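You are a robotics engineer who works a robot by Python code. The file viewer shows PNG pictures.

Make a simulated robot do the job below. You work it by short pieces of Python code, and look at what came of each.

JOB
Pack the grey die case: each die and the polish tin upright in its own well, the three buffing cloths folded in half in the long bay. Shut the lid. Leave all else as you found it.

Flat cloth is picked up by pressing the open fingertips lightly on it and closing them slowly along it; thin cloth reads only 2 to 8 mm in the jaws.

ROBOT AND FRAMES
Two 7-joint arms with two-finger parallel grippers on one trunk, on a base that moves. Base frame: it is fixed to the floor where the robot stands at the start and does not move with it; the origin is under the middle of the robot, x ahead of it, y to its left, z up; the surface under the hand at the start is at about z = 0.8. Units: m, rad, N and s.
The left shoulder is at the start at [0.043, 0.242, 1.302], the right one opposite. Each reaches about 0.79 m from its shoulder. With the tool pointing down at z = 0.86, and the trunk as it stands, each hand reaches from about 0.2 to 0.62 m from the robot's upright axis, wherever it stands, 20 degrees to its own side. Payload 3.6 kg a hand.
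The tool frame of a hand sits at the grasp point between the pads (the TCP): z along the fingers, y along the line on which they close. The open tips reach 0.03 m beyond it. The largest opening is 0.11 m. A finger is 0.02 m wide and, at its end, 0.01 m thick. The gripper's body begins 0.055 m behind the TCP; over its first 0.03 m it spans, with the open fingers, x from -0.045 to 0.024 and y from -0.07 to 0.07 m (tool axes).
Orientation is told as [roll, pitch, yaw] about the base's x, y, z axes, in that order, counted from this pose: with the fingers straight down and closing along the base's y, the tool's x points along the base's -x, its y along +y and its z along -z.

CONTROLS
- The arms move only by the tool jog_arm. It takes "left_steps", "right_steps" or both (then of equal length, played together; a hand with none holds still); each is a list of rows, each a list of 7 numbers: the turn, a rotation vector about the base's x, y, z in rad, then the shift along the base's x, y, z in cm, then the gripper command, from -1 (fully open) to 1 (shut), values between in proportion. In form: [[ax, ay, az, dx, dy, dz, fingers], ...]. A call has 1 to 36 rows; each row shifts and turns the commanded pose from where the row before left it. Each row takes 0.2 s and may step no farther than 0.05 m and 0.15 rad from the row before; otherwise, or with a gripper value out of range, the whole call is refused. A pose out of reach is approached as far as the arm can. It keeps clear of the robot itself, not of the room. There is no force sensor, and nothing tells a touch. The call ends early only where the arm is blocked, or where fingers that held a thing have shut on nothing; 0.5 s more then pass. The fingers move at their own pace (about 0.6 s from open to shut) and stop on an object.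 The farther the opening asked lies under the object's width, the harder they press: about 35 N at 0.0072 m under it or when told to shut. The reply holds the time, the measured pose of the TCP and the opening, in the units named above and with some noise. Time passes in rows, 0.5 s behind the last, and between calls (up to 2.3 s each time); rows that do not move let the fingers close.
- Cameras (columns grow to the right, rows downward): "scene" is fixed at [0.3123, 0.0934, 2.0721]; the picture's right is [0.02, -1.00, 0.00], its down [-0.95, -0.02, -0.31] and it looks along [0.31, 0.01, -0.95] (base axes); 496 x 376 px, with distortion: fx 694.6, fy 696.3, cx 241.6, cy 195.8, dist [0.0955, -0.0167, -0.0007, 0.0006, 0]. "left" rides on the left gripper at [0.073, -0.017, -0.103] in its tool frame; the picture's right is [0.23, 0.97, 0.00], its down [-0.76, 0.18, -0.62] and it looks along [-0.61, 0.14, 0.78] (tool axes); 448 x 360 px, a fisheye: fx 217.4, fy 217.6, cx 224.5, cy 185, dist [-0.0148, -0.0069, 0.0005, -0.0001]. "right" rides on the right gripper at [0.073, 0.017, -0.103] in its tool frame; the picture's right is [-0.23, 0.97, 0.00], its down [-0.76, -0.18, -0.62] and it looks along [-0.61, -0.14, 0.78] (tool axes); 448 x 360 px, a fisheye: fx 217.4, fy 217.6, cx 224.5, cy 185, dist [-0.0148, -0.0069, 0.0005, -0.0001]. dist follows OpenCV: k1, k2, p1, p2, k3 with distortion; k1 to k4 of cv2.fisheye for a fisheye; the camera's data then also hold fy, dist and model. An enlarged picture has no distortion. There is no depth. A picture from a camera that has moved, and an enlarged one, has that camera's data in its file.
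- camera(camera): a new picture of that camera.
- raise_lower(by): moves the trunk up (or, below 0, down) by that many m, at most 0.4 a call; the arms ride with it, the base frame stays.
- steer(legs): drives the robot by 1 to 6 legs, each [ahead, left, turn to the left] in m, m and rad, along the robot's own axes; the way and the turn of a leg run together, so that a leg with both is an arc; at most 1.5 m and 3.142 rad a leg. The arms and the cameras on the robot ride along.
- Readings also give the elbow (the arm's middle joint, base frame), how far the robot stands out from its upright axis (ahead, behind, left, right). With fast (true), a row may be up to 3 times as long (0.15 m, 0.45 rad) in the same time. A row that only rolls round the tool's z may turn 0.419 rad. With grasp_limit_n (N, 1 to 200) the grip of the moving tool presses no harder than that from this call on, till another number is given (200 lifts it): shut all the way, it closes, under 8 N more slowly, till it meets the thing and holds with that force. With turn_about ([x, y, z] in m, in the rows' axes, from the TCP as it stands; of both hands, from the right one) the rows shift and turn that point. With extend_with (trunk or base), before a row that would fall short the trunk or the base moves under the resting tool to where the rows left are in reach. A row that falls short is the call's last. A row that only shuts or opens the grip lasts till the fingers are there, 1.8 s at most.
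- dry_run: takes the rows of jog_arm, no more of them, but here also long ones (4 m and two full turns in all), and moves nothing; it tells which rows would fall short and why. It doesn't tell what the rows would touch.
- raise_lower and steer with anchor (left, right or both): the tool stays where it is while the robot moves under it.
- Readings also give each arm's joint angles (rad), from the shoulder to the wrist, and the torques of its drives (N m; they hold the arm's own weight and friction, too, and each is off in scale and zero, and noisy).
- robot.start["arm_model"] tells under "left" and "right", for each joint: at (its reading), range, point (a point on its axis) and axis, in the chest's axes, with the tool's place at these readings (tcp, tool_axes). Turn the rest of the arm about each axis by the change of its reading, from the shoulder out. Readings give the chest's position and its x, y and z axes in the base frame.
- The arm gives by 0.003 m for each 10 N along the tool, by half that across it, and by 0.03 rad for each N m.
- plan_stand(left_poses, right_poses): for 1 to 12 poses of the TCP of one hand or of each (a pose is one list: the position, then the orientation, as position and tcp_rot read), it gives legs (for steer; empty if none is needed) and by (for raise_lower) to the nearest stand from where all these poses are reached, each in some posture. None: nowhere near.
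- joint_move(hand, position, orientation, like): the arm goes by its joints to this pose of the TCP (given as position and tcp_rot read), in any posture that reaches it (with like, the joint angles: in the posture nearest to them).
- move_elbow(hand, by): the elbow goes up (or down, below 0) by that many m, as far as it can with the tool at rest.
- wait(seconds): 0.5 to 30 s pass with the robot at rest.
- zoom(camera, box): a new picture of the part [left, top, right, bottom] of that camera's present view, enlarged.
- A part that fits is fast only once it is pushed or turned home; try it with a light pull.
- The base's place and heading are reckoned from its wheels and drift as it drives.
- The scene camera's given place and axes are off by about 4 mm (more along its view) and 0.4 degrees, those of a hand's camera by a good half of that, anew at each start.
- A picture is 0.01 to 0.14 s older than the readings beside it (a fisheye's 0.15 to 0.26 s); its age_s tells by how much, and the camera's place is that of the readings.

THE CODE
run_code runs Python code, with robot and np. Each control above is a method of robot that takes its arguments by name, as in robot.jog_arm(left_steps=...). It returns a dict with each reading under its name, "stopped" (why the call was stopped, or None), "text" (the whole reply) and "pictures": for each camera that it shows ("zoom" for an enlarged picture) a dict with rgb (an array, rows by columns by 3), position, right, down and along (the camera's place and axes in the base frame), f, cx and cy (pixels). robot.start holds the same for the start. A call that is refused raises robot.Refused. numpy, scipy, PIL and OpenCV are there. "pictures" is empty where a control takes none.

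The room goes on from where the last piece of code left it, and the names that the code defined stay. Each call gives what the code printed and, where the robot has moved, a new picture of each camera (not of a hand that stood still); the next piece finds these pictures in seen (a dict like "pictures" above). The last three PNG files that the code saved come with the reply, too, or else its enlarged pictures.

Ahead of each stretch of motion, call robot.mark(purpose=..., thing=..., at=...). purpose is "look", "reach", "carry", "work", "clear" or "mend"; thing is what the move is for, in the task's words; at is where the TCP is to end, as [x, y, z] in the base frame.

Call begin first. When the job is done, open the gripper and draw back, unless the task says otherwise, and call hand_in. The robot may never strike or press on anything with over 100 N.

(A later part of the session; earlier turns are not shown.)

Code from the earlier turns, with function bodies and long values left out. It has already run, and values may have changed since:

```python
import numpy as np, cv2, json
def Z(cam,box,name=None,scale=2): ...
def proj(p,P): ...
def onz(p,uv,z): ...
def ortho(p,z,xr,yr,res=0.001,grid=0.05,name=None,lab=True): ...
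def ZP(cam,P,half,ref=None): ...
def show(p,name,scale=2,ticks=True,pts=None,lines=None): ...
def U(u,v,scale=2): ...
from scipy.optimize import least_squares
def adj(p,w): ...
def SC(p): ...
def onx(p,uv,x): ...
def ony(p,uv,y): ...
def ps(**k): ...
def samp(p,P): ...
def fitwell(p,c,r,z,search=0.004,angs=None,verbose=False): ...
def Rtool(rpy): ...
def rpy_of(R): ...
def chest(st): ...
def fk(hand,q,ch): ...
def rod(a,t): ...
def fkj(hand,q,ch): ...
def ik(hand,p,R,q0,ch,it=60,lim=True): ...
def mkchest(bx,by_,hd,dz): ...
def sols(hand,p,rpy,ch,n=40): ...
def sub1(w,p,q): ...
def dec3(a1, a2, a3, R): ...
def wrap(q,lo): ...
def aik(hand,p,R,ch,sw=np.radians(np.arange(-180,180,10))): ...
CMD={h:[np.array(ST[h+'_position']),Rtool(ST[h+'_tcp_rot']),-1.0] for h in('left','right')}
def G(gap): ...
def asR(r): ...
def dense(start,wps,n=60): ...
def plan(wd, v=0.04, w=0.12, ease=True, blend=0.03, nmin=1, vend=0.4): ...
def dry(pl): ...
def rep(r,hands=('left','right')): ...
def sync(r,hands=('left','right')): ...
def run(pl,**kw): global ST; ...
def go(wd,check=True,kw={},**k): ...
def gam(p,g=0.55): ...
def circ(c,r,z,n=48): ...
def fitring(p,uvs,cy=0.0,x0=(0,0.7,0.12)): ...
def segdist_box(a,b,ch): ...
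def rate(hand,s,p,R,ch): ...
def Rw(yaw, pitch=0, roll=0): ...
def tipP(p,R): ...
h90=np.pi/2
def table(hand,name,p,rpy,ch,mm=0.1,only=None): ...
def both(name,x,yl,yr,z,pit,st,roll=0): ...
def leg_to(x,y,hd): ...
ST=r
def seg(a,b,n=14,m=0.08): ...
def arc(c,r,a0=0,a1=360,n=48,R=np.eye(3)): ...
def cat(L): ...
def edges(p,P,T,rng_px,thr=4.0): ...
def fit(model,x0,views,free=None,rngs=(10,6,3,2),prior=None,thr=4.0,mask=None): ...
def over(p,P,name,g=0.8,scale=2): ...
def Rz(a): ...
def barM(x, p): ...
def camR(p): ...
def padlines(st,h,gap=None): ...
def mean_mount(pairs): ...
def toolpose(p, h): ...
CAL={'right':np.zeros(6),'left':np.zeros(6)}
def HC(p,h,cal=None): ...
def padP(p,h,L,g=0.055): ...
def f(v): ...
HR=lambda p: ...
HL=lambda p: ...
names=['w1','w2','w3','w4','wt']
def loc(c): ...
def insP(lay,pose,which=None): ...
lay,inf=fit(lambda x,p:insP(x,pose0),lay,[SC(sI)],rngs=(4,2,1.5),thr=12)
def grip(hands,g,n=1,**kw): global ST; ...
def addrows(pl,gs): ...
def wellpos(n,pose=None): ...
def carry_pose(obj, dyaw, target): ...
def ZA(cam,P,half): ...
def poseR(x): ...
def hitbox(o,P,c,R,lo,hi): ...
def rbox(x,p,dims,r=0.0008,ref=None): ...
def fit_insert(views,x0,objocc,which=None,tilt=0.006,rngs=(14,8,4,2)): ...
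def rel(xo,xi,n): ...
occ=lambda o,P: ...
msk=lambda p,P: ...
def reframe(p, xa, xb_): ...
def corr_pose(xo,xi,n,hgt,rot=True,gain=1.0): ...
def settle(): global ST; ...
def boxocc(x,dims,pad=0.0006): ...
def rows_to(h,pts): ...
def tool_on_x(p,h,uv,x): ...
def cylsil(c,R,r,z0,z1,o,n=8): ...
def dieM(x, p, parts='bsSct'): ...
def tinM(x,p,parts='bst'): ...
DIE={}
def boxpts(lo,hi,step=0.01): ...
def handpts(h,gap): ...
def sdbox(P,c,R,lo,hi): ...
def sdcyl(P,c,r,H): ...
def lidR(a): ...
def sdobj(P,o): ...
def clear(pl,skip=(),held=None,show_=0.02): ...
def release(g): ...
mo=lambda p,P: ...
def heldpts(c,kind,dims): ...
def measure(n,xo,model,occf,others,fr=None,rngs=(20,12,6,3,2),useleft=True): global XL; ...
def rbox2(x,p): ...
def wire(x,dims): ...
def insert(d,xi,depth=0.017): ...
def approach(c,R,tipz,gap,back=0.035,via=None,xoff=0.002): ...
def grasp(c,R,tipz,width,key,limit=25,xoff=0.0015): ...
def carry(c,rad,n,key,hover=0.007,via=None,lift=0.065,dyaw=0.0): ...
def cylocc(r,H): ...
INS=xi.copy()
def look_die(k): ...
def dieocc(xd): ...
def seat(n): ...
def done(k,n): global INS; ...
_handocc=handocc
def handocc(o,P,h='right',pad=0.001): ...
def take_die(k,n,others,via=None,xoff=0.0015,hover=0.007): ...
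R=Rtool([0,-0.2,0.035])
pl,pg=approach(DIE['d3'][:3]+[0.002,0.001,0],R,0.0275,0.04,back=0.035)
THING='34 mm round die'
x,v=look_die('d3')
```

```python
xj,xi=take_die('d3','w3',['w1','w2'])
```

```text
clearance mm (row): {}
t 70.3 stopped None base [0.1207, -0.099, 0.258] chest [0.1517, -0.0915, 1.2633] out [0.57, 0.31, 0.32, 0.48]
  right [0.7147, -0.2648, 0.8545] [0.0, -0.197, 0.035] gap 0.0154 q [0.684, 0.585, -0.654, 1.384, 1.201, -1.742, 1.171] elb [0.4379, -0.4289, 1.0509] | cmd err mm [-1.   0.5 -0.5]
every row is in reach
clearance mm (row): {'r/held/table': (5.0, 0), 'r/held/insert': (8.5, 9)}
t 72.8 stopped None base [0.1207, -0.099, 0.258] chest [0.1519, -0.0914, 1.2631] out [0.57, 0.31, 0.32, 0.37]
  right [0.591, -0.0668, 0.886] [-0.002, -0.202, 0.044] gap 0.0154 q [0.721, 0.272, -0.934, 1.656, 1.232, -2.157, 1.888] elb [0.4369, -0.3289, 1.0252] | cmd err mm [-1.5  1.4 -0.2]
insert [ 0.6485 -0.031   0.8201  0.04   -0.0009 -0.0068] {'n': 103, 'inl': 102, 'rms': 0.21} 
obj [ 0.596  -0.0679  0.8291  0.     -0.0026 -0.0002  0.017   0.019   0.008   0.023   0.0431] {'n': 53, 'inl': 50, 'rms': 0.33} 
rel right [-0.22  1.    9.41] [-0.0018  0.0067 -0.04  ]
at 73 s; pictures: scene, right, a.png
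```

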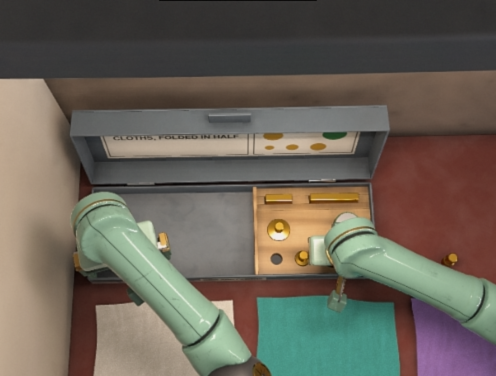

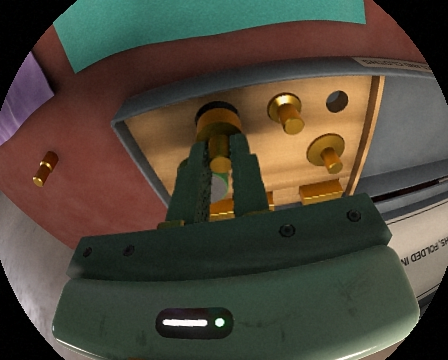

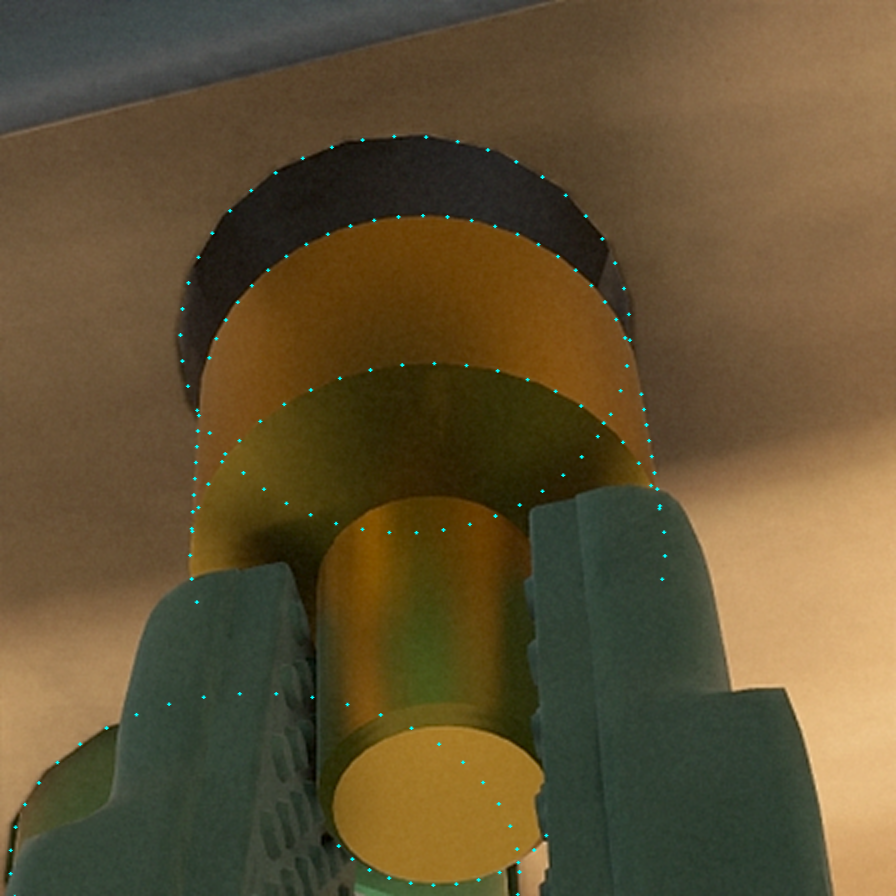

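```python
r=insert(np.array([0.0,0.001,0.0092]),xi)
v=ZA('right',wellpos('w3',xi)+[0,0,0.005],42); show(gam(v,0.8),'b.png');
```

```text
t 74.9 stopped None base [0.1207, -0.099, 0.258] chest [0.1519, -0.0915, 1.2631] out [0.57, 0.31, 0.32, 0.38]
  right [0.5916, -0.0682, 0.8599] [-0.002, -0.203, 0.044] gap 0.0154 q [0.696, 0.272, -0.955, 1.599, 1.145, -2.044, 1.812] elb [0.431, -0.3311, 1.0199] | cmd err mm [-1.1  1.1 -0.1]
torque change [-0.18 -1.02 -0.41 -0.35  0.05  0.23  0.  ]
at 75 s; pictures: scene, right, b.png
```

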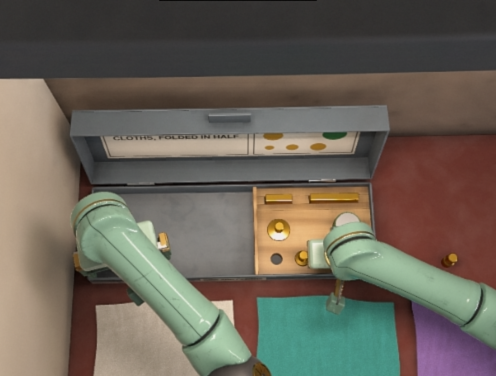

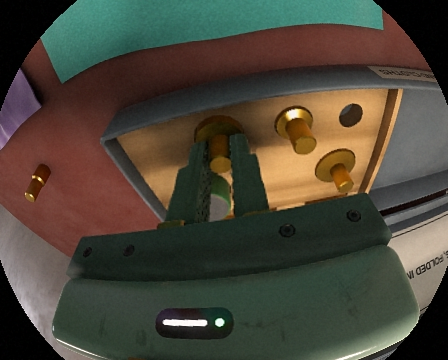

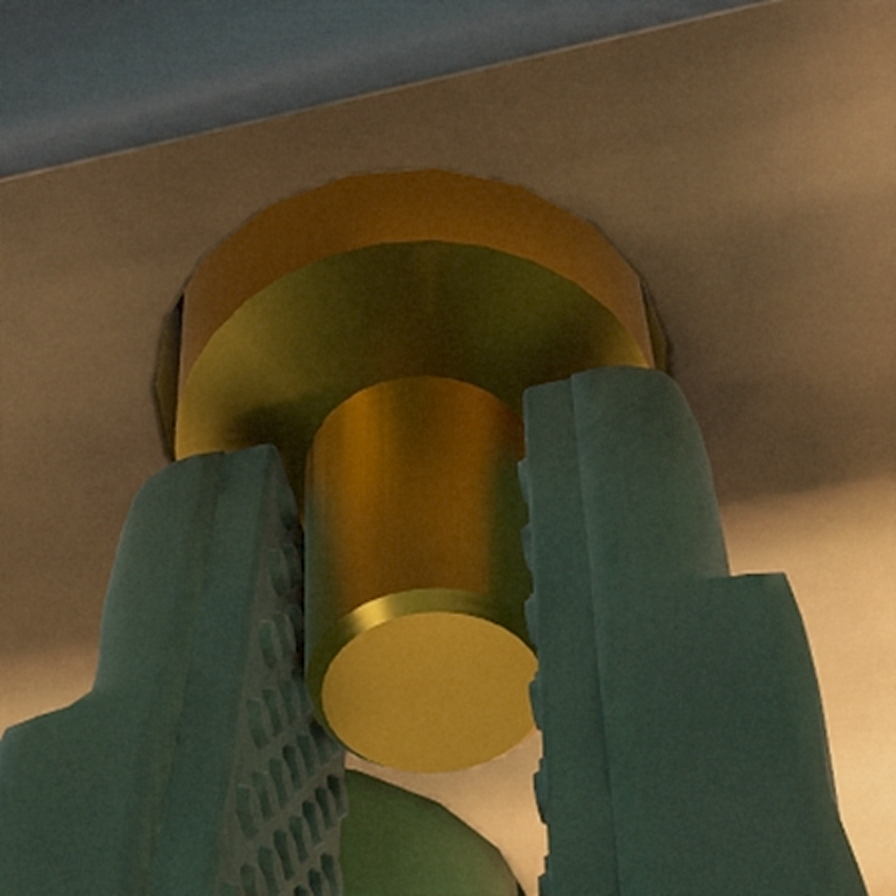

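```python
done('d3','w3'); INS=np.array([0.649,-0.0311,0.8212,0.0365,-0.006,-0.006])
R=Rtool([0,-0.2,0.035]); DIE['d1'][0]+=0.001; pl,pg=approach(DIE['d1'][:3]+[0.002,0.001,0],R,0.0275,0.04,back=0.035)
THING='smallest round die'; robot.mark(purpose='reach',thing=THING,at=pg.round(4).tolist())
r=run(pl); settle()
x,v=look_die('d1')
```

```text
t 75.5 stopped None base [0.1207, -0.099, 0.258] chest [0.1519, -0.0914, 1.2631] out [0.57, 0.31, 0.32, 0.38]
  right [0.5924, -0.0678, 0.8597] [-0.002, -0.201, 0.035] gap 0.0324 q [0.698, 0.269, -0.953, 1.593, 1.145, -2.044, 1.819] elb [0.431, -0.3301, 1.019] | cmd err mm [-0.3  1.5 -0.3]
every row is in reach
clearance mm (row): {'r/fing/d3': (7.7, 0)}
t 77.5 stopped None base [0.1207, -0.099, 0.258] chest [0.1521, -0.0917, 1.2627] out [0.57, 0.31, 0.32, 0.54]
  right [0.5832, -0.2807, 0.889] [0.002, -0.195, 0.037] gap 0.0394 q [0.379, 0.845, -0.607, 2.033, 1.325, -1.93, 1.58] elb [0.3721, -0.5129, 1.058] | cmd err mm [-0.9  0.2 -0.2]
[ 0.5946 -0.2801  0.798   0.      0.      0.      0.01    0.0193  0.008   0.023   0.0423] {'n': 60, 'inl': 57, 'rms': 0.36} 
 [ 0.5949 -0.2802  0.7976  0.      0.      0.      0.01    0.0191  0.008   0.023   0.0428] {'n': 73, 'inl': 71, 'rms': 0.31}
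at 78 s; pictures: scene, right, a.png
```

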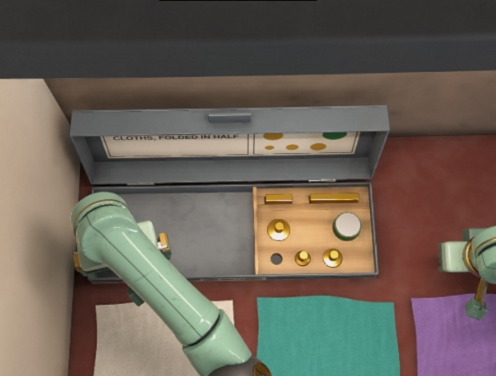

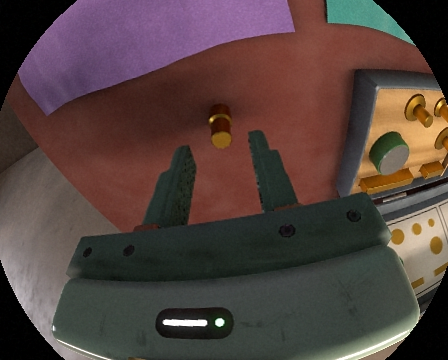

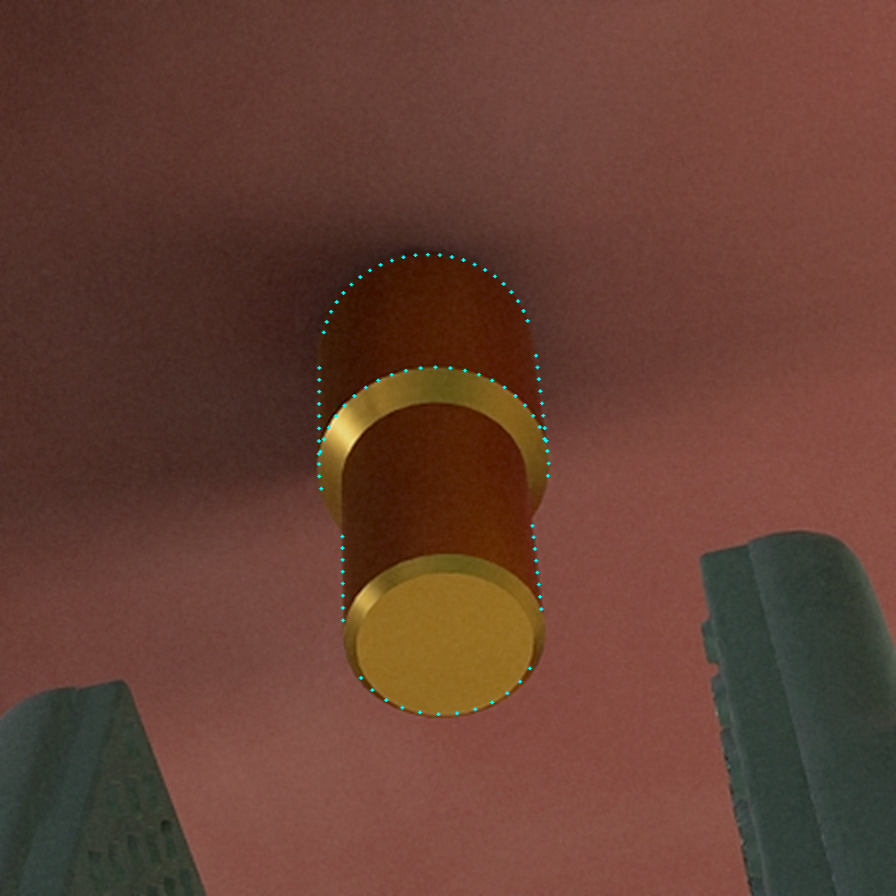

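```python
xj,xi=take_die('d1','w1',['w2','w4'])
print(wellpos('w1',xi))
```

```text
clearance mm (row): {}
t 80.0 stopped None base [0.1207, -0.099, 0.258] chest [0.1521, -0.0918, 1.2628] out [0.57, 0.31, 0.32, 0.53]
  right [0.5902, -0.2806, 0.8543] [0.0, -0.199, 0.038] gap 0.0149 q [0.351, 0.798, -0.623, 1.929, 1.21, -1.817, 1.478] elb [0.3661, -0.504, 1.0449] | cmd err mm [-1.   0.1 -0.3]
every row is in reach
clearance mm (row): {'r/held/table': (5.2, 0), 'r/held/insert': (7.4, 11)}
t 82.8 stopped None base [0.1207, -0.0991, 0.258] chest [0.1522, -0.0913, 1.2626] out [0.57, 0.31, 0.33, 0.31]
  right [0.5873, 0.0345, 0.8841] [0.0, -0.204, 0.038] gap 0.0149 q [0.852, -0.005, -1.035, 1.318, 1.138, -2.046, 1.888] elb [0.445, -0.2361, 1.0461] | cmd err mm [-1.6  0.6 -0.3]
insert [ 0.4161  0.0411  0.9595 -2.1382  0.      0.    ] {'n': 2, 'inl': 2, 'rms': 0.0} 
obj [ 0.5928  0.0344  0.829   0.     -0.0131 -0.0006  0.01    0.0191  0.008   0.023   0.0428] {'n': 53, 'inl': 50, 'rms': 0.32} 
rel right [ -35.61   85.28 -130.55] [-0.007  -0.0143  2.1382]
[0.5017 0.0502 0.9595]
at 83 s; pictures: scene, right, a.png
```

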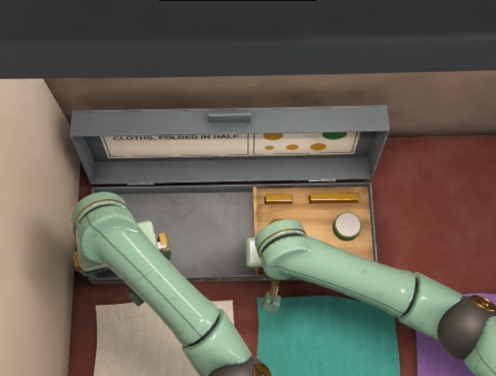

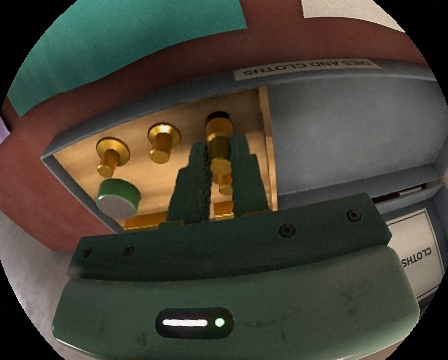

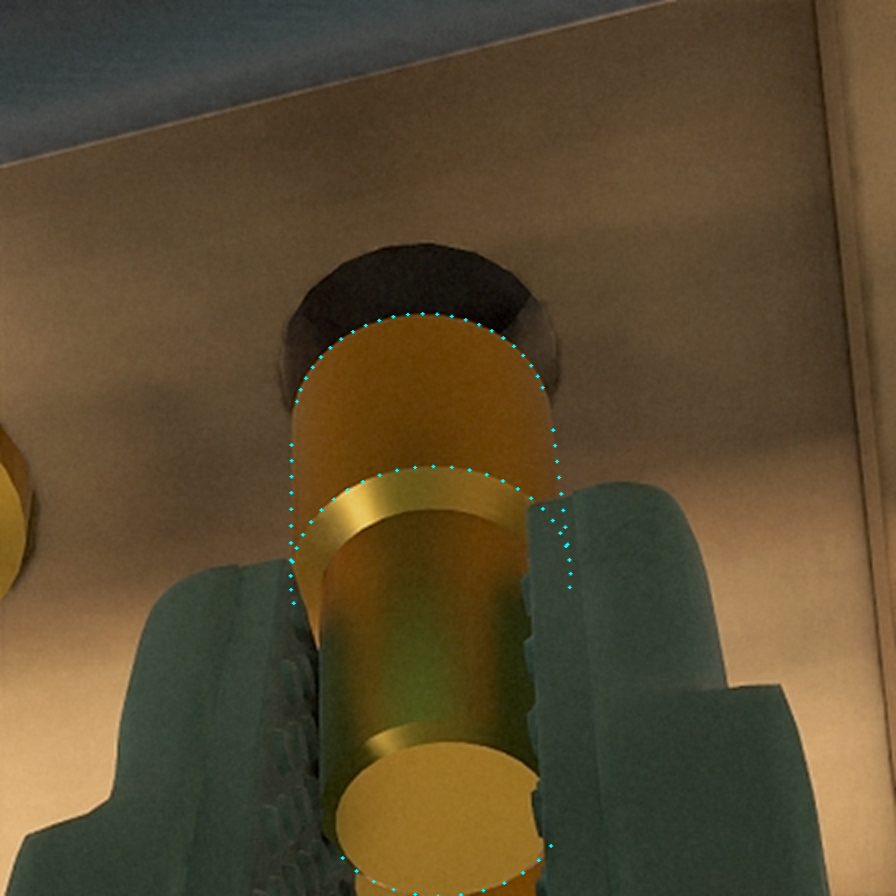

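```python
vo=ZA('right',xj[:3]+[-0.003,0,0.012],42); vb=ZA('right',wellpos('w2'),40); vc=ZA('right',wellpos('w3'),40)
def rims(x,p):
    Rr=poseR(x); L=[]
    for n in('w1','w2','w3'):
        c=wellpos(n,x); o=p['position']-c; a0=np.degrees(np.arctan2(o[1],o[0]))
        L.append(arc(c,lay[3*names.index(n)+2],a0-95,a0+95,32,Rr) if n=='w1' else arc(c,lay[3*names.index(n)+2],a0-60,a0+60,24,Rr))
    return cat(L)
xa,inf=fit(rims,INS,[vo],[0,1],rngs=(12,8,4,2),thr=3); print(xa,inf,(rel(xj,xa,'w1')[0]*1000).round(2))
xb_,inf=fit(rims,xa,[vo],[0,1,2],rngs=(4,2),thr=3); print(xb_,inf,(rel(xj,xb_,'w1')[0]*1000).round(2))
xc,inf=fit(rims,xa,[vo,vb,vc],[0,1,2,3],rngs=(5,3,2),thr=3); print(xc,inf,(rel(xj,xc,'w1')[0]*1000).round(2))
over(vo,rims(xc,vo)[0],'a.png'); over(vb,rims(xc,vb)[0],'b.png');
```

```text
[ 0.6498 -0.0311  0.8212  0.0365 -0.006  -0.006 ] {'n': 22, 'inl': 22, 'rms': 0.26} [-0.89  0.13  8.51]
[ 0.6494 -0.031   0.8219  0.0365 -0.006  -0.006 ] {'n': 27, 'inl': 25, 'rms': 0.32} [-0.48  0.05  7.76]
[ 0.6492 -0.0306  0.8227  0.0403 -0.006  -0.006 ] {'n': 83, 'inl': 81, 'rms': 0.35} [-0.06 -0.16  7.05]
at 83 s; pictures: a.png, b.png
```

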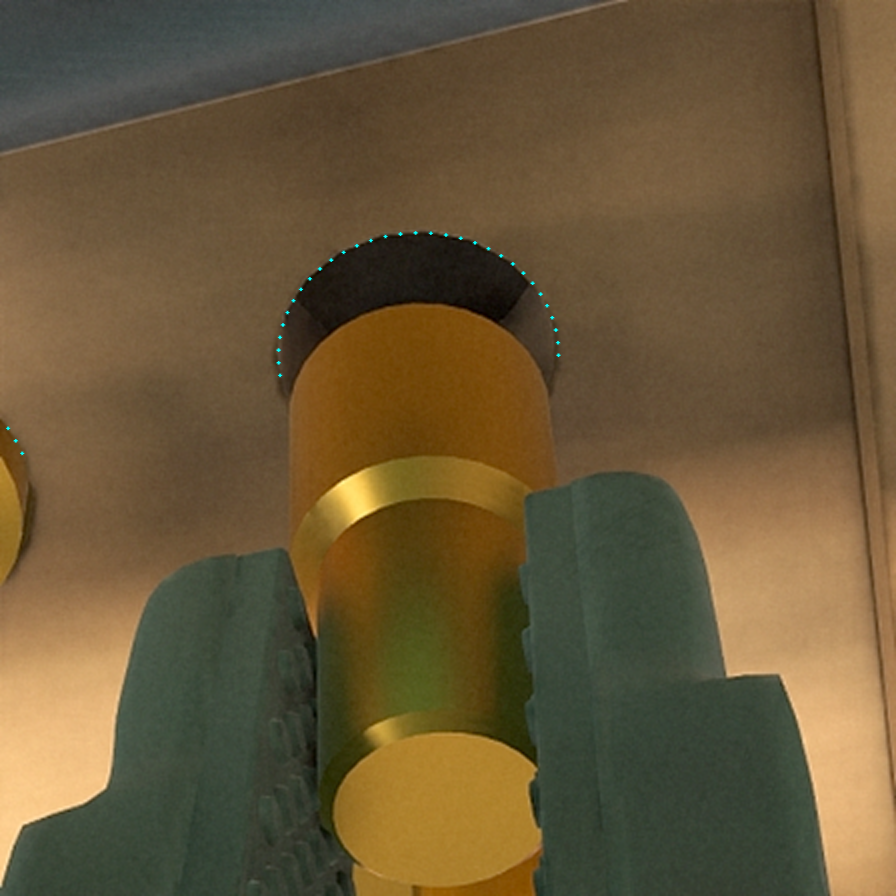

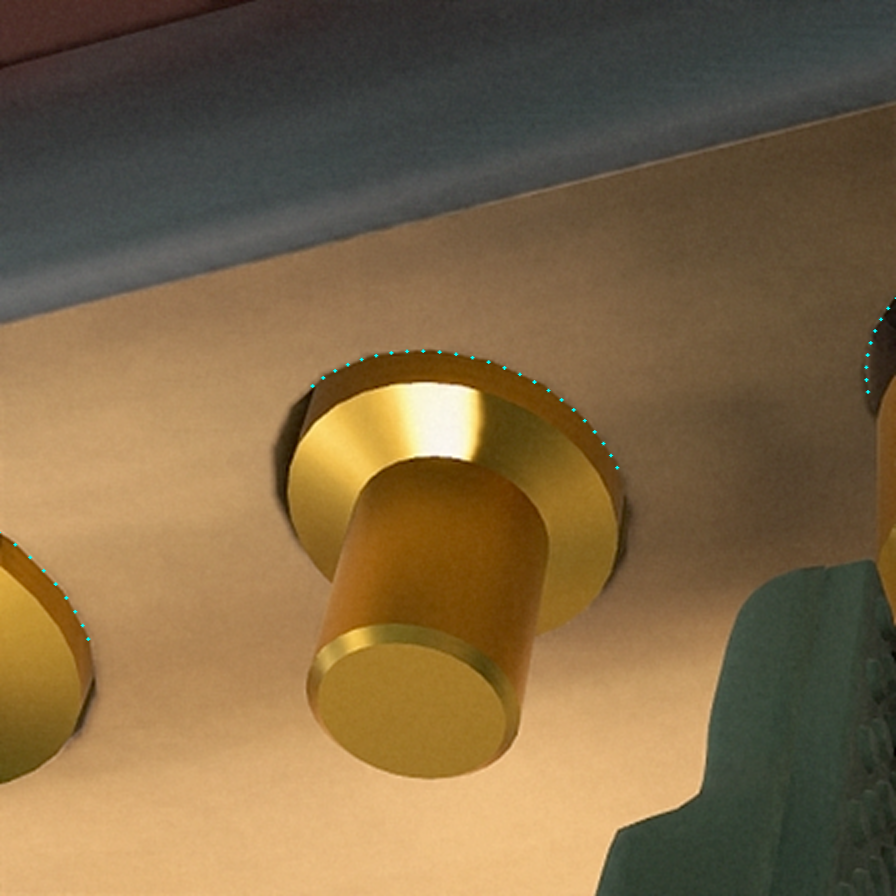

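```python
xi=xb_.copy()
r=insert(np.array([-0.0002,0.0,0.0074]),xi)
v=ZA('right',wellpos('w1',xi)+[0,0,0.005],42); show(gam(v,0.8),'b.png');
```

```text
t 85.0 stopped None base [0.1207, -0.099, 0.258] chest [0.1522, -0.0916, 1.2626] out [0.57, 0.31, 0.32, 0.3]
  right [0.5883, 0.0344, 0.8595] [-0.009, -0.203, 0.038] gap 0.0149 q [0.841, -0.016, -1.059, 1.241, 1.075, -1.946, 1.829] elb [0.4401, -0.234, 1.0431] | cmd err mm [-1.   0.7 -0.5]
torque change [-0.2   0.1   0.29  0.73 -0.08  0.13 -0.15]
at 85 s; pictures: scene, right, b.png
```

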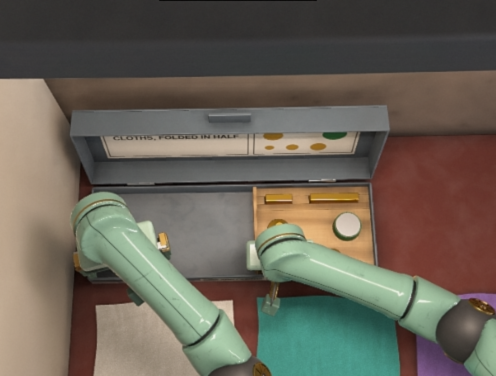

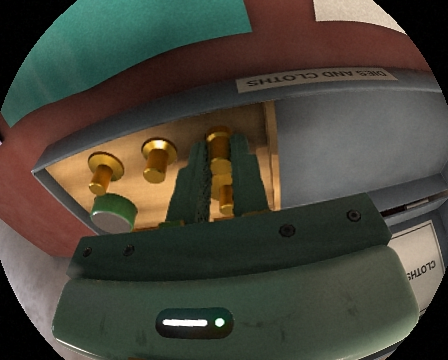

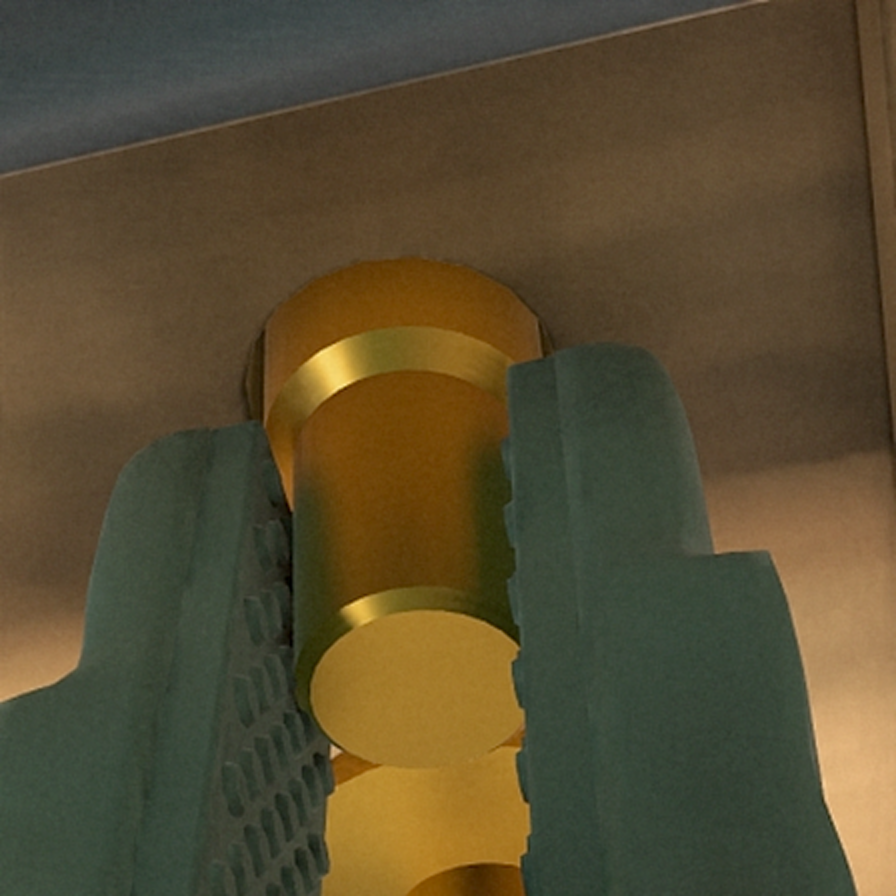

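```python
done('d1','w1')
la=Z('left',[105,100,185,180]); lb=Z('left',[265,135,345,215])
A=show(gam(la,0.6),'a.png',lines=padlines(ST,'left')); B=show(gam(lb,0.6),'b.png',lines=padlines(ST,'left'))
RL=Rw(-h90); RR=Rw(h90)
pL=tipP([0.396,0.04,0.84],RL); pR=tipP([0.393,-0.148,0.84],RR); c0=CMD['right'][0]
for h,p,R in(('left',pL,RL),('right',pR,RR)): table(h,h,p,R,chest(ST),mm=0.05)
plr=plan({'right':[(c0+[0,0,0.055],None,None),([0.42,-0.14,0.915],RR,G(0.05)),(pR,RR,G(0.05))]},blend=0.012,w=0.14); print(len(plr['right']['rows']),dry(plr))
pll=plan({'left':[(pL,RL,G(0.05))]},w=0.14); print(len(pll['left']['rows']),dry(pll))
```

```text
t 85.6 stopped None base [0.1207, -0.099, 0.258] chest [0.1521, -0.0915, 1.2626] out [0.57, 0.31, 0.32, 0.3]
  right [0.5876, 0.0346, 0.86] [-0.009, -0.203, 0.04] gap 0.0319 q [0.84, -0.016, -1.059, 1.244, 1.077, -1.95, 1.831] elb [0.4401, -0.234, 1.0431] | cmd err mm [-1.7  0.9 -0. ]
  left       {'-p': ((15, 0.2), (135, 0.5)), '+p': ((15, 1.0), (35, 1.5)), '+n': ((75, 2.4), (115, 3.0))} 
  right      {'-p': ((15, 0.7), (125, 1.2)), '+p': ((15, 1.5), (40, 2.2)), '+n': ((100, -2.9), (125, -2.5))} 
16 every row is in reach
15 left hand would fall short: row 1, 2, 3, 4, 5, 6, 7, 8, 9, 10, 11, 12, 13, 14, 15 (row 1: joint 2, 6 at its end (1 is at the shoulder); short by 0.006 m and 0.035 rad; another posture of the arm reaches the last pose; with extend_with the robot looks for a place from which the rows are in reach)
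at 86 s; pictures: scene, right, a.png, b.png
```

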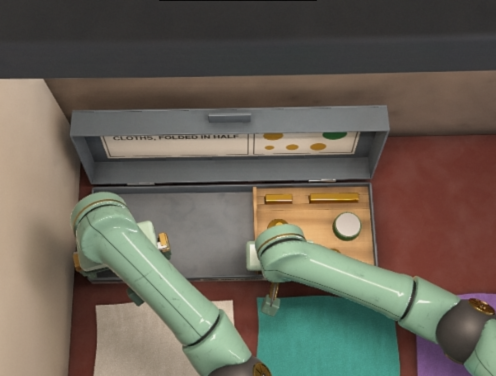

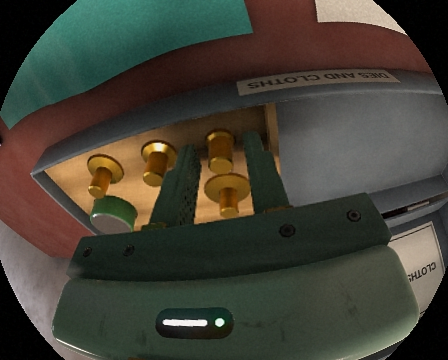

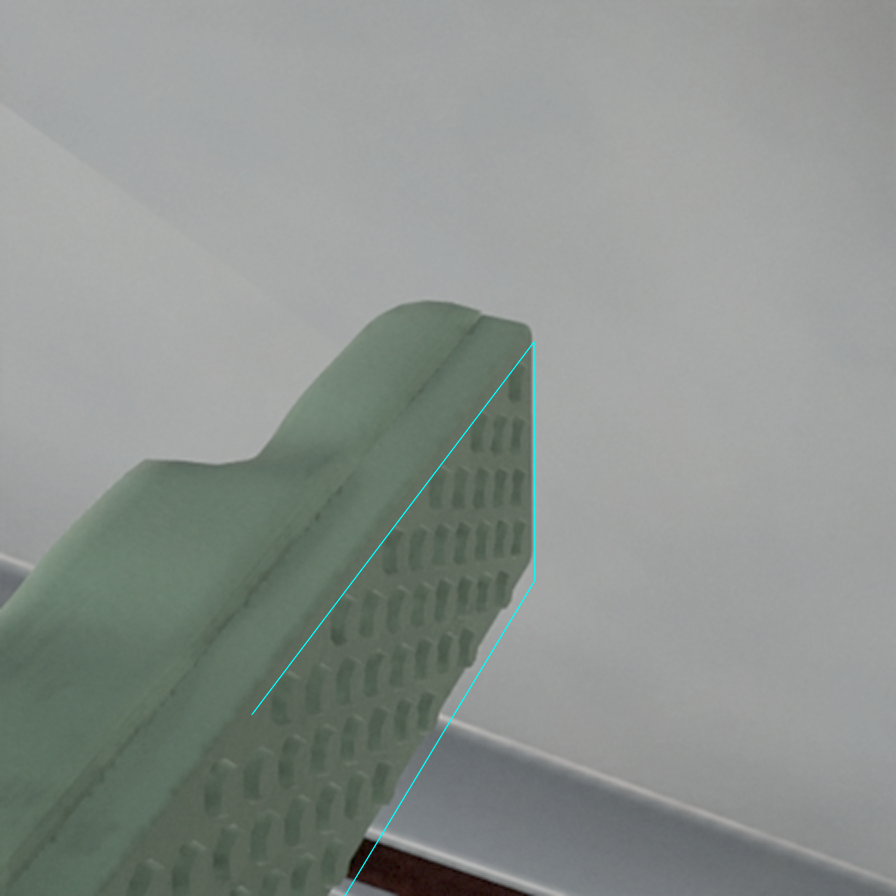

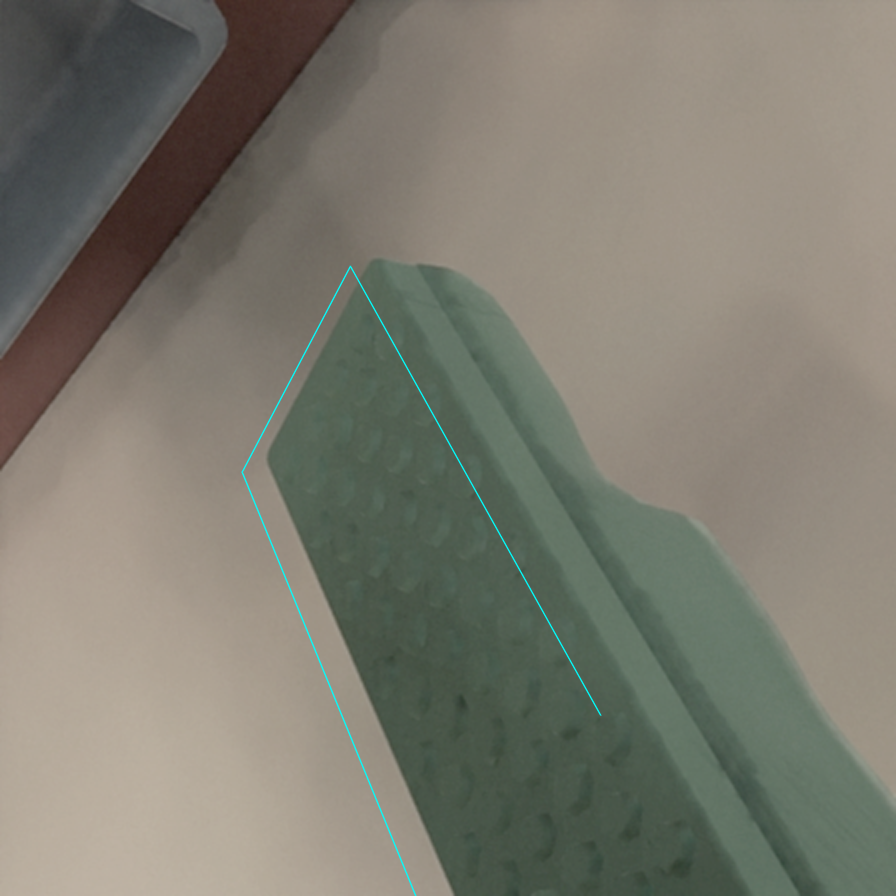

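```python
obs=[(la,[.01,-.055,.03],U(532,324)),(la,[-.01,-.055,.03],U(532,562)),(lb,[.01,.055,.03],U(373,256)),(lb,[-.01,.055,.03],U(266,458))]
def f(v):
    o=[(proj(HC(p,'left',v[:6]),padP(p,'left',np.array(L)*[1,1.0058,1]))-np.array(uv))/0.7 for p,L,uv in obs]
    return np.concatenate(o+[v[:3]/0.0025,v[3:6]/0.004])
s=least_squares(f,np.zeros(6),x_scale=1e-3); print(s.x,s.fun.round(1)); CAL['left']=s.x.copy()
sync(ST,['left'])
def track(h,pl,q=None,ch=None,every=1):
    # minimal-motion tracking with joint limits, as an estimate of the arm's posture
    ch=ch or chest(ST); q=np.array(ST[h+'_joint angles'] if q is None else q); out=[]
    for p,R in zip(pl[h]['P'][1:],pl[h]['Q'][1:]):
        q,ok,pts=ik(h,p,R,q,ch); out.append((q.copy(),ok,pts[3]))
    return out
for nm,w in {'A':[([0.55,0.22,0.93],Rw(-0.3,-0.45,0.1),None),([0.46,0.08,0.90],Rw(-1.3,-0.3,0),G(.05)),(pL,RL,None)],
             'B':[([0.53,0.24,0.92],Rw(-0.2,-0.3,0.1),None),([0.43,0.08,0.89],Rw(-1.4,-0.2,0),G(.05)),(pL,RL,None)],
             'C':[([0.56,0.25,0.97],Rw(0.0,-0.4,0.1),None),([0.46,0.10,0.90],Rw(-1.2,-0.4,0),G(.05)),(pL,RL,None)]}.items():
    pll=plan({'left':w},w=0.14,blend=0.015); print(nm,len(pll['left']['rows']),dry(pll)[:400]); clear(pll,show_=0.03)
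    for q,ok,e in track('left',pll)[::3]: print('   ',q.round(2),ok,e.round(2))
```

```text
[-0.0012 -0.0004  0.0012 -0.0007 -0.0044  0.0031] [-0.1 -1.5  0.8  1.7  1.1 -2.2 -2.   2.4 -0.5 -0.2  0.5 -0.2 -1.1  0.8]
A 17 left hand would fall short: row 5 (row 5: the arm would meet the robot's body; short by 0.016 m and 0.122 rad; another posture of the arm reaches the last pose; with extend_with the robot looks for a place from which the rows are in reach)
clearance mm (row): {}
    [ 0.8  -0.38  0.45  1.61  1.22  2.83  1.33] True [0.34 0.1  1.06]
    [ 0.48 -0.21  0.1   1.83  1.99  2.39  1.72] True [0.26 0.12 0.99]
    [ 0.27 -0.25  0.    1.95  2.23  2.09  1.63] True [0.21 0.1  0.97]
    [ 0.16 -0.17 -0.2   2.05  2.21  2.21  1.36] True [0.17 0.1  0.96]
    [ 0.1  -0.08 -0.43  2.09  2.16  2.32  1.12] True [0.15 0.12 0.95]
    [ 0.17  0.06 -0.67  2.04  2.05  2.75  0.86] True [0.16 0.16 0.95]
B 16 every row is in reach
clearance mm (row): {}
    [ 0.8  -0.38  0.45  1.61  1.22  2.83  1.32] True [0.34 0.1  1.05]
    [ 0.42 -0.21  0.11  1.84  2.01  2.36  1.69] True [0.25 0.12 0.98]
    [ 0.25 -0.19 -0.04  1.98  2.09  2.34  1.44] True [0.2  0.11 0.96]
    [ 0.14 -0.11 -0.24  2.07  2.09  2.42  1.18] True [0.16 0.12 0.95]
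    [ 0.08 -0.03 -0.46  2.12  2.09  2.49  0.95] True [0.14 0.13 0.95]
    [ 0.17  0.06 -0.69  2.03  1.99  2.84  0.78] True [0.16 0.16 0.95]
C 18 left hand would fall short: row 4 (row 4: the arm would meet the robot's body; short by 0.004 m and 0.052 rad; another posture of the arm reaches the last pose; with extend_with the robot looks for a place from which the rows are in reach)
clearance mm (row): {}
    [ 0.8  -0.37  0.44  1.61  1.23  2.84  1.34] True [0.34 0.1  1.06]
    [ 0.49 -0.21  0.12  1.87  2.07  2.33  1.87] True [0.27 0.13 0.99]
    [ 0.31 -0.19 -0.02  2.01  2.16  2.28  1.64] True [0.22 0.11 0.97]
    [ 0.15 -0.14 -0.19  2.1   2.23  2.21  1.44] True [0.17 0.11 0.96]
    [ 0.03 -0.07 -0.37  2.15  2.28  2.14  1.26] True [0.13 0.12 0.95]
    [ 0.15  0.07 -0.62  2.08  2.13  2.61  0.99] True [0.15 0.16 0.95]
at 86 s; pictures: scene
```

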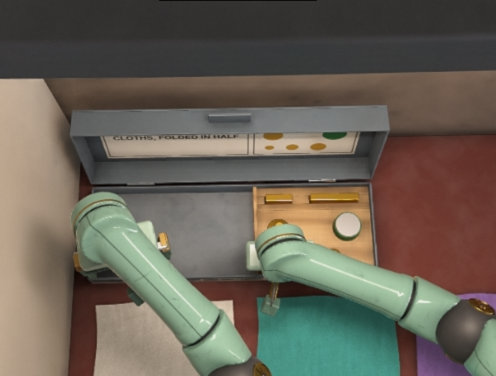

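```python
def pair(x,y,z,sep,phi=0.0,pit=0.0,rl=0.0,rr=0.0,g=None,dz=(0,0)):
    out={}
    for h,s,yaw,ro,d in(('left',1,-h90,rl,dz[0]),('right',-1,h90,rr,dz[1])):
        R=Rz(phi)@Rw(yaw,pit,ro); out[h]=(tipP(np.array([x,y,z+d])+Rz(phi)@[0,s*sep/2,0],R),R,g)
    return out
def seqs(L): return {h:[w[h] for w in L] for h in('left','right')}
def longrows(wd):
    return {h:rows_to(h,wd[h])[h] for h in wd}
wB={'left':[([0.53,0.24,0.92],Rw(-0.2,-0.3,0.1),None),([0.43,0.08,0.89],Rw(-1.4,-0.2,0),G(.05)),(pL,RL,None)],
    'right':[(c0+[0,0,0.055],None,None),([0.43,-0.14,0.90],Rw(1.4,-0.05),G(0.05)),(pR,RR,G(0.05))]}
pl=plan(wB,w=0.14,blend=0.012); print(len(pl['left']['rows']),dry(pl)); clear(pl,show_=0.03)
BY=0.226
seq=[pair(0.395,-0.054,0.798,0.19),pair(0.40,-0.054,0.86,0.19,pit=-0.1),pair(0.45,-0.04,0.95,0.19,pit=-0.3),pair(0.50,0.10,0.965,0.19,0.036,-0.4,0.1,0.1),pair(0.56,BY,0.965,0.19,0.036,-0.5,0.3,0.3),pair(0.70,BY,0.95,0.19,0.036,-0.55,0.3,0.3),pair(0.70,BY,0.91,0.19,0.036,-0.55,0.3,0.3),pair(0.605,BY,0.82,0.19,0.036,-0.45,0.3,0.3)]
wd=seqs(seq); full={h:wB[h]+wd[h] for h in wd}
print(dry(longrows(full)))
for i,w in enumerate(seq):
    for h in w: table(h,'%d %s'%(i,h),w[h][0],w[h][1],chest(ST),mm=0.05)
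clear(plan(full,v=0.05,w=0.15),show_=0.03)
```

```text
18 every row is in reach
clearance mm (row): {'r/fing/case': (8.2, 0), 'r/fing/insert': (10.7, 0), 'r/fing/d4': (26.2, 0), 'r/fing/d2': (9.6, 0), 'r/fing/d1': (7.5, 0)}
left hand would fall short: row 1 (row 1: the arm would meet the robot's body; short by 0.009 m and 0.052 rad; another posture of the arm reaches the last pose; with extend_with the robot looks for a place from which the rows are in reach)
  0 left     {'-p': ((5, -0.2), (130, 0.5)), '+p': ((5, 1.0), (30, 1.5)), '+n': ((75, 2.4), (110, 2.9))} 
  0 right    {'-p': ((0, 0.2), (120, 1.1)), '+p': ((0, 1.4), (35, 2.1)), '+n': ((100, -2.9), (120, -2.6))} 
  1 left     {'-p': ((5, 0.1), (135, 0.7)), '+p': ((5, 0.8), (40, 1.7)), '+n': ((80, 2.5), (135, -2.9))} 
  1 right    {'-p': ((25, 0.9), (125, 1.3)), '+p': ((25, 1.7), (45, 2.2)), '+n': ((95, -3.0), (125, -2.4))} 
  2 left     {'-p': ((40, 0.6), (145, 0.8)), '+p': ((40, 1.4), (50, 1.7)), '+n': ((105, 2.9), (145, -2.8))} 
  2 right    {'-p': ((60, 1.5), (145, 1.4)), '+p': ((60, 2.2), (60, 2.2)), '+n': ((105, -2.9), (145, -2.2))} 
  3 left     {'-p': ((-5, -0.5), (40, 0.0)), '+p': ((-5, 0.2), (40, 1.2))} 
  3 right    {'-p': ((40, 1.1), (145, 1.1)), '+p': ((40, 1.8), (55, 2.3)), '+n': ((110, -2.9), (145, -2.5))} 
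  4 left     {'-p': ((-20, -1.4), (35, -0.5)), '+p': ((-20, 0.3), (35, 1.1))} 
  4 right    {'-p': ((20, 0.2), (145, 1.0)), '+p': ((20, 2.0), (40, 2.3)), '+n': ((115, -2.9), (145, -2.6))} 
  5 left     {'-n': ((-30, -1.6), (-25, -1.5)), '+p': ((-30, 0.7), (30, 1.3)), '-p': ((-20, -1.4), (135, -0.2)), '+n': ((130, 2.5), (135, 2.5))} 
  5 right    {'-p': ((10, -0.3), (145, 0.3)), '+p': ((10, 1.9), (20, 2.0)), '+n': ((75, 2.6), (110, 2.9))} 
  6 left     {'-n': ((-30, -1.6), (-20, -1.5)), '+p': ((-30, 0.8), (30, 1.3)), '-p': ((-15, -1.4), (135, -0.2)), '+n': ((125, 2.5), (135, 2.6))} 
  6 right    {'-p': ((10, -0.4), (140, 0.3)), '+p': ((10, 2.0), (15, 2.0)), '+n': ((75, 2.6), (105, 2.9))} 
  7 left     {'-n': ((-25, -1.6), (-25, -1.6)), '+p': ((-25, 0.7), (35, 1.4)), '-p': ((-20, -1.5), (50, -0.7))} 
  7 right    {'-p': ((15, -0.2), (135, 0.7)), '+p': ((15, 2.2), (20, 2.2)), '+n': ((80, 2.9), (135, -2.8))} 
clearance mm (row): {'l/fing/lid': (15.5, 27), 'l/fing/table': (3.1, 31), 'l/fing/case': (1.0, 31), 'l/body/wall': (19.8, 31), 'r/fing/lid': (15.3, 27), 'r/fing/table': (3.1, 31), 'r/fing/case': (1.2, 31), 'r/fing/insert': (11.0, 0), 'r/fing/d4': (26.4, 0), 'r/fing/d2': (9.8, 0), 'r/fing/d1': (7.5, 0)}
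at 86 s; pictures: scene
```

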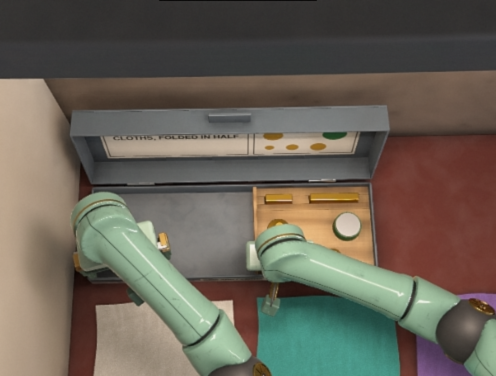

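```python
THING='teal buffing cloth'; robot.mark(purpose='reach',thing=THING,at=[0.395,-0.148,0.828])
r=run(pl); settle()
cl=HL(Z('left',[0,0,448,360])); cr=HR(Z('right',[0,0,448,360]))
ortho(cl,0.80,(0.22,0.58),(-0.26,0.14),res=0.0005,name='a.png'); ortho(cr,0.80,(0.22,0.58),(-0.26,0.14),res=0.0005,name='b.png');
```

```text
t 89.6 stopped None base [0.1207, -0.0991, 0.258] chest [0.1516, -0.0914, 1.2633] out [0.36, 0.31, 0.33, 0.46]
  left [0.3958, 0.041, 0.8702] [0.0, -0.002, -1.571] gap 0.0509 q [0.223, 0.126, -0.747, 2.033, 2.128, 2.78, 0.923] elb [0.1649, 0.1819, 0.9559] | cmd err mm [-0.2  1.   0.2]
  right [0.3908, -0.1472, 0.8705] [0.0, 0.002, 1.575] gap 0.048 q [0.475, 0.571, -1.164, 2.262, 1.452, -2.316, 0.873] elb [0.381, -0.432, 1.01] | cmd err mm [-2.2  0.8  0.5]
at 90 s; pictures: scene, right, left, a.png, b.png
```

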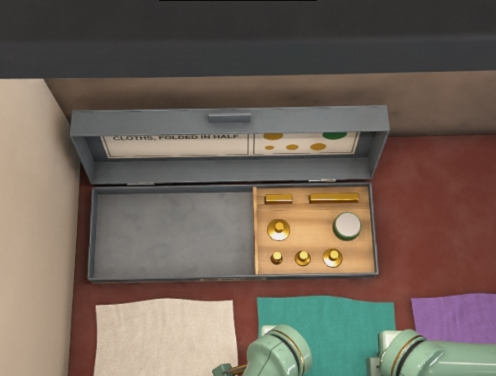

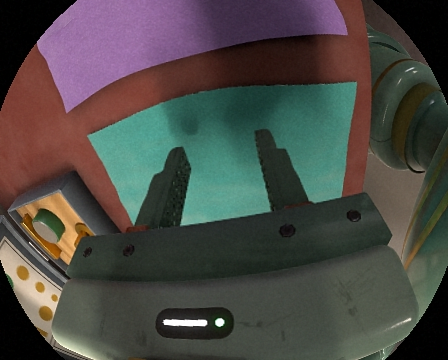

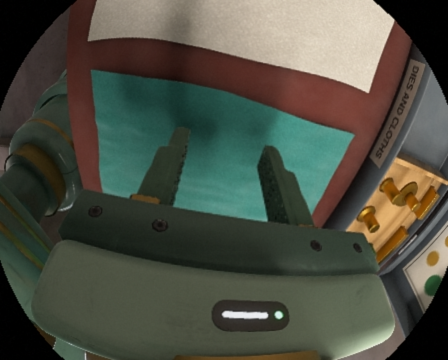

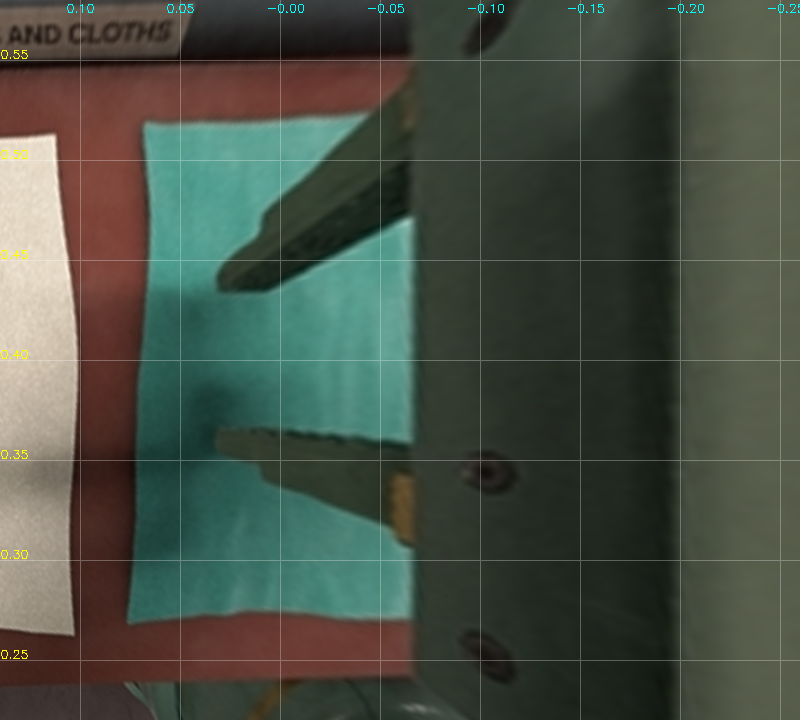

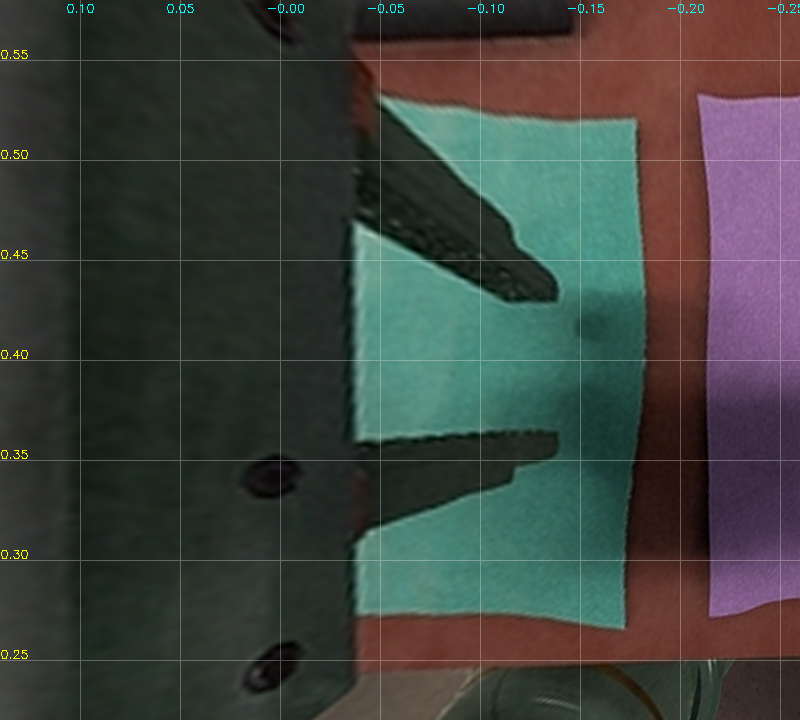

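```python
sI2=ZA('scene',[0.655,-0.035,0.83],56); show(sI2,'c.png')
def err(h): return np.array(ST[h+'_position'])-CMD[h][0]
def tq(h): return np.array(ST[h+'_joint torques'])
def force(h,t0):
    J=fkj(h,ST[h+'_joint angles'],chest(ST))[3]; dt=tq(h)-t0; jz=J[2,:4]; return float(-(jz@dt[:4])/(jz@jz))
t0={h:tq(h) for h in('left','right')}; e0={h:err(h) for h in t0}
tgtL=np.array([0.3945,0.0405,0.7985]); tgtR=np.array([0.394,-0.152,0.7985])
def down(tL,tR,RL,RR):
    pl={}
    for h,t,R in(('left',tL,RL),('right',tR,RR)):
        p=tipP(t,R)-e0[h]*[1,1,0]; c=CMD[h][0]
        pl.update(rows_to(h,[(c+(p-c)*[a,a,b],R,None) for a,b in((.45,.3),(.9,.62),(1,.82),(1,.93),(1,1))]))
    return pl
pl=down(tgtL,tgtR,RL,RR); print(dry(pl)); r=run(pl); settle(); rep(ST)
print({h:round(force(h,t0[h]),1) for h in t0})
show(gam(Z('left',[150,85,310,215]),0.8),'a.png'); show(gam(Z('right',[145,85,305,215]),0.8),'b.png');
```

```text
every row is in reach
t 91.8 stopped None base [0.1207, -0.0991, 0.258] chest [0.151, -0.0917, 1.2637] out [0.36, 0.31, 0.31, 0.46]
  left [0.3937, 0.0402, 0.8292] [-0.004, -0.005, -1.571] gap 0.048 q [0.075, 0.012, -0.614, 1.932, 2.187, 2.473, 0.967] elb [0.1311, 0.139, 0.9488] | cmd err mm [-0.9  0.7  0.7]
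  right [0.3939, -0.1523, 0.8313] [0.002, 0.002, 1.575] gap 0.0482 q [0.403, 0.579, -1.154, 2.159, 1.264, -2.136, 0.677] elb [0.3628, -0.4391, 1.0029] | cmd err mm [-2.1  0.3  2.8]
t 92.3 stopped None base [0.1207, -0.0991, 0.258] chest [0.1512, -0.0917, 1.2636] out [0.36, 0.31, 0.31, 0.46]
  left [0.3938, 0.0402, 0.8292] [-0.004, -0.005, -1.571] gap 0.0509 q [0.075, 0.012, -0.616, 1.932, 2.185, 2.475, 0.967] elb [0.1309, 0.1401, 0.949] | cmd err mm [-0.8  0.7  0.7]
  right [0.394, -0.1523, 0.8313] [0.002, 0.002, 1.575] gap 0.048 q [0.403, 0.579, -1.154, 2.159, 1.264, -2.136, 0.677] elb [0.364, -0.439, 1.0031] | cmd err mm [-2.   0.3  2.8]
{'left': 1.4, 'right': 9.0}
at 92 s; pictures: scene, right, left, c.png, a.png, b.png
```

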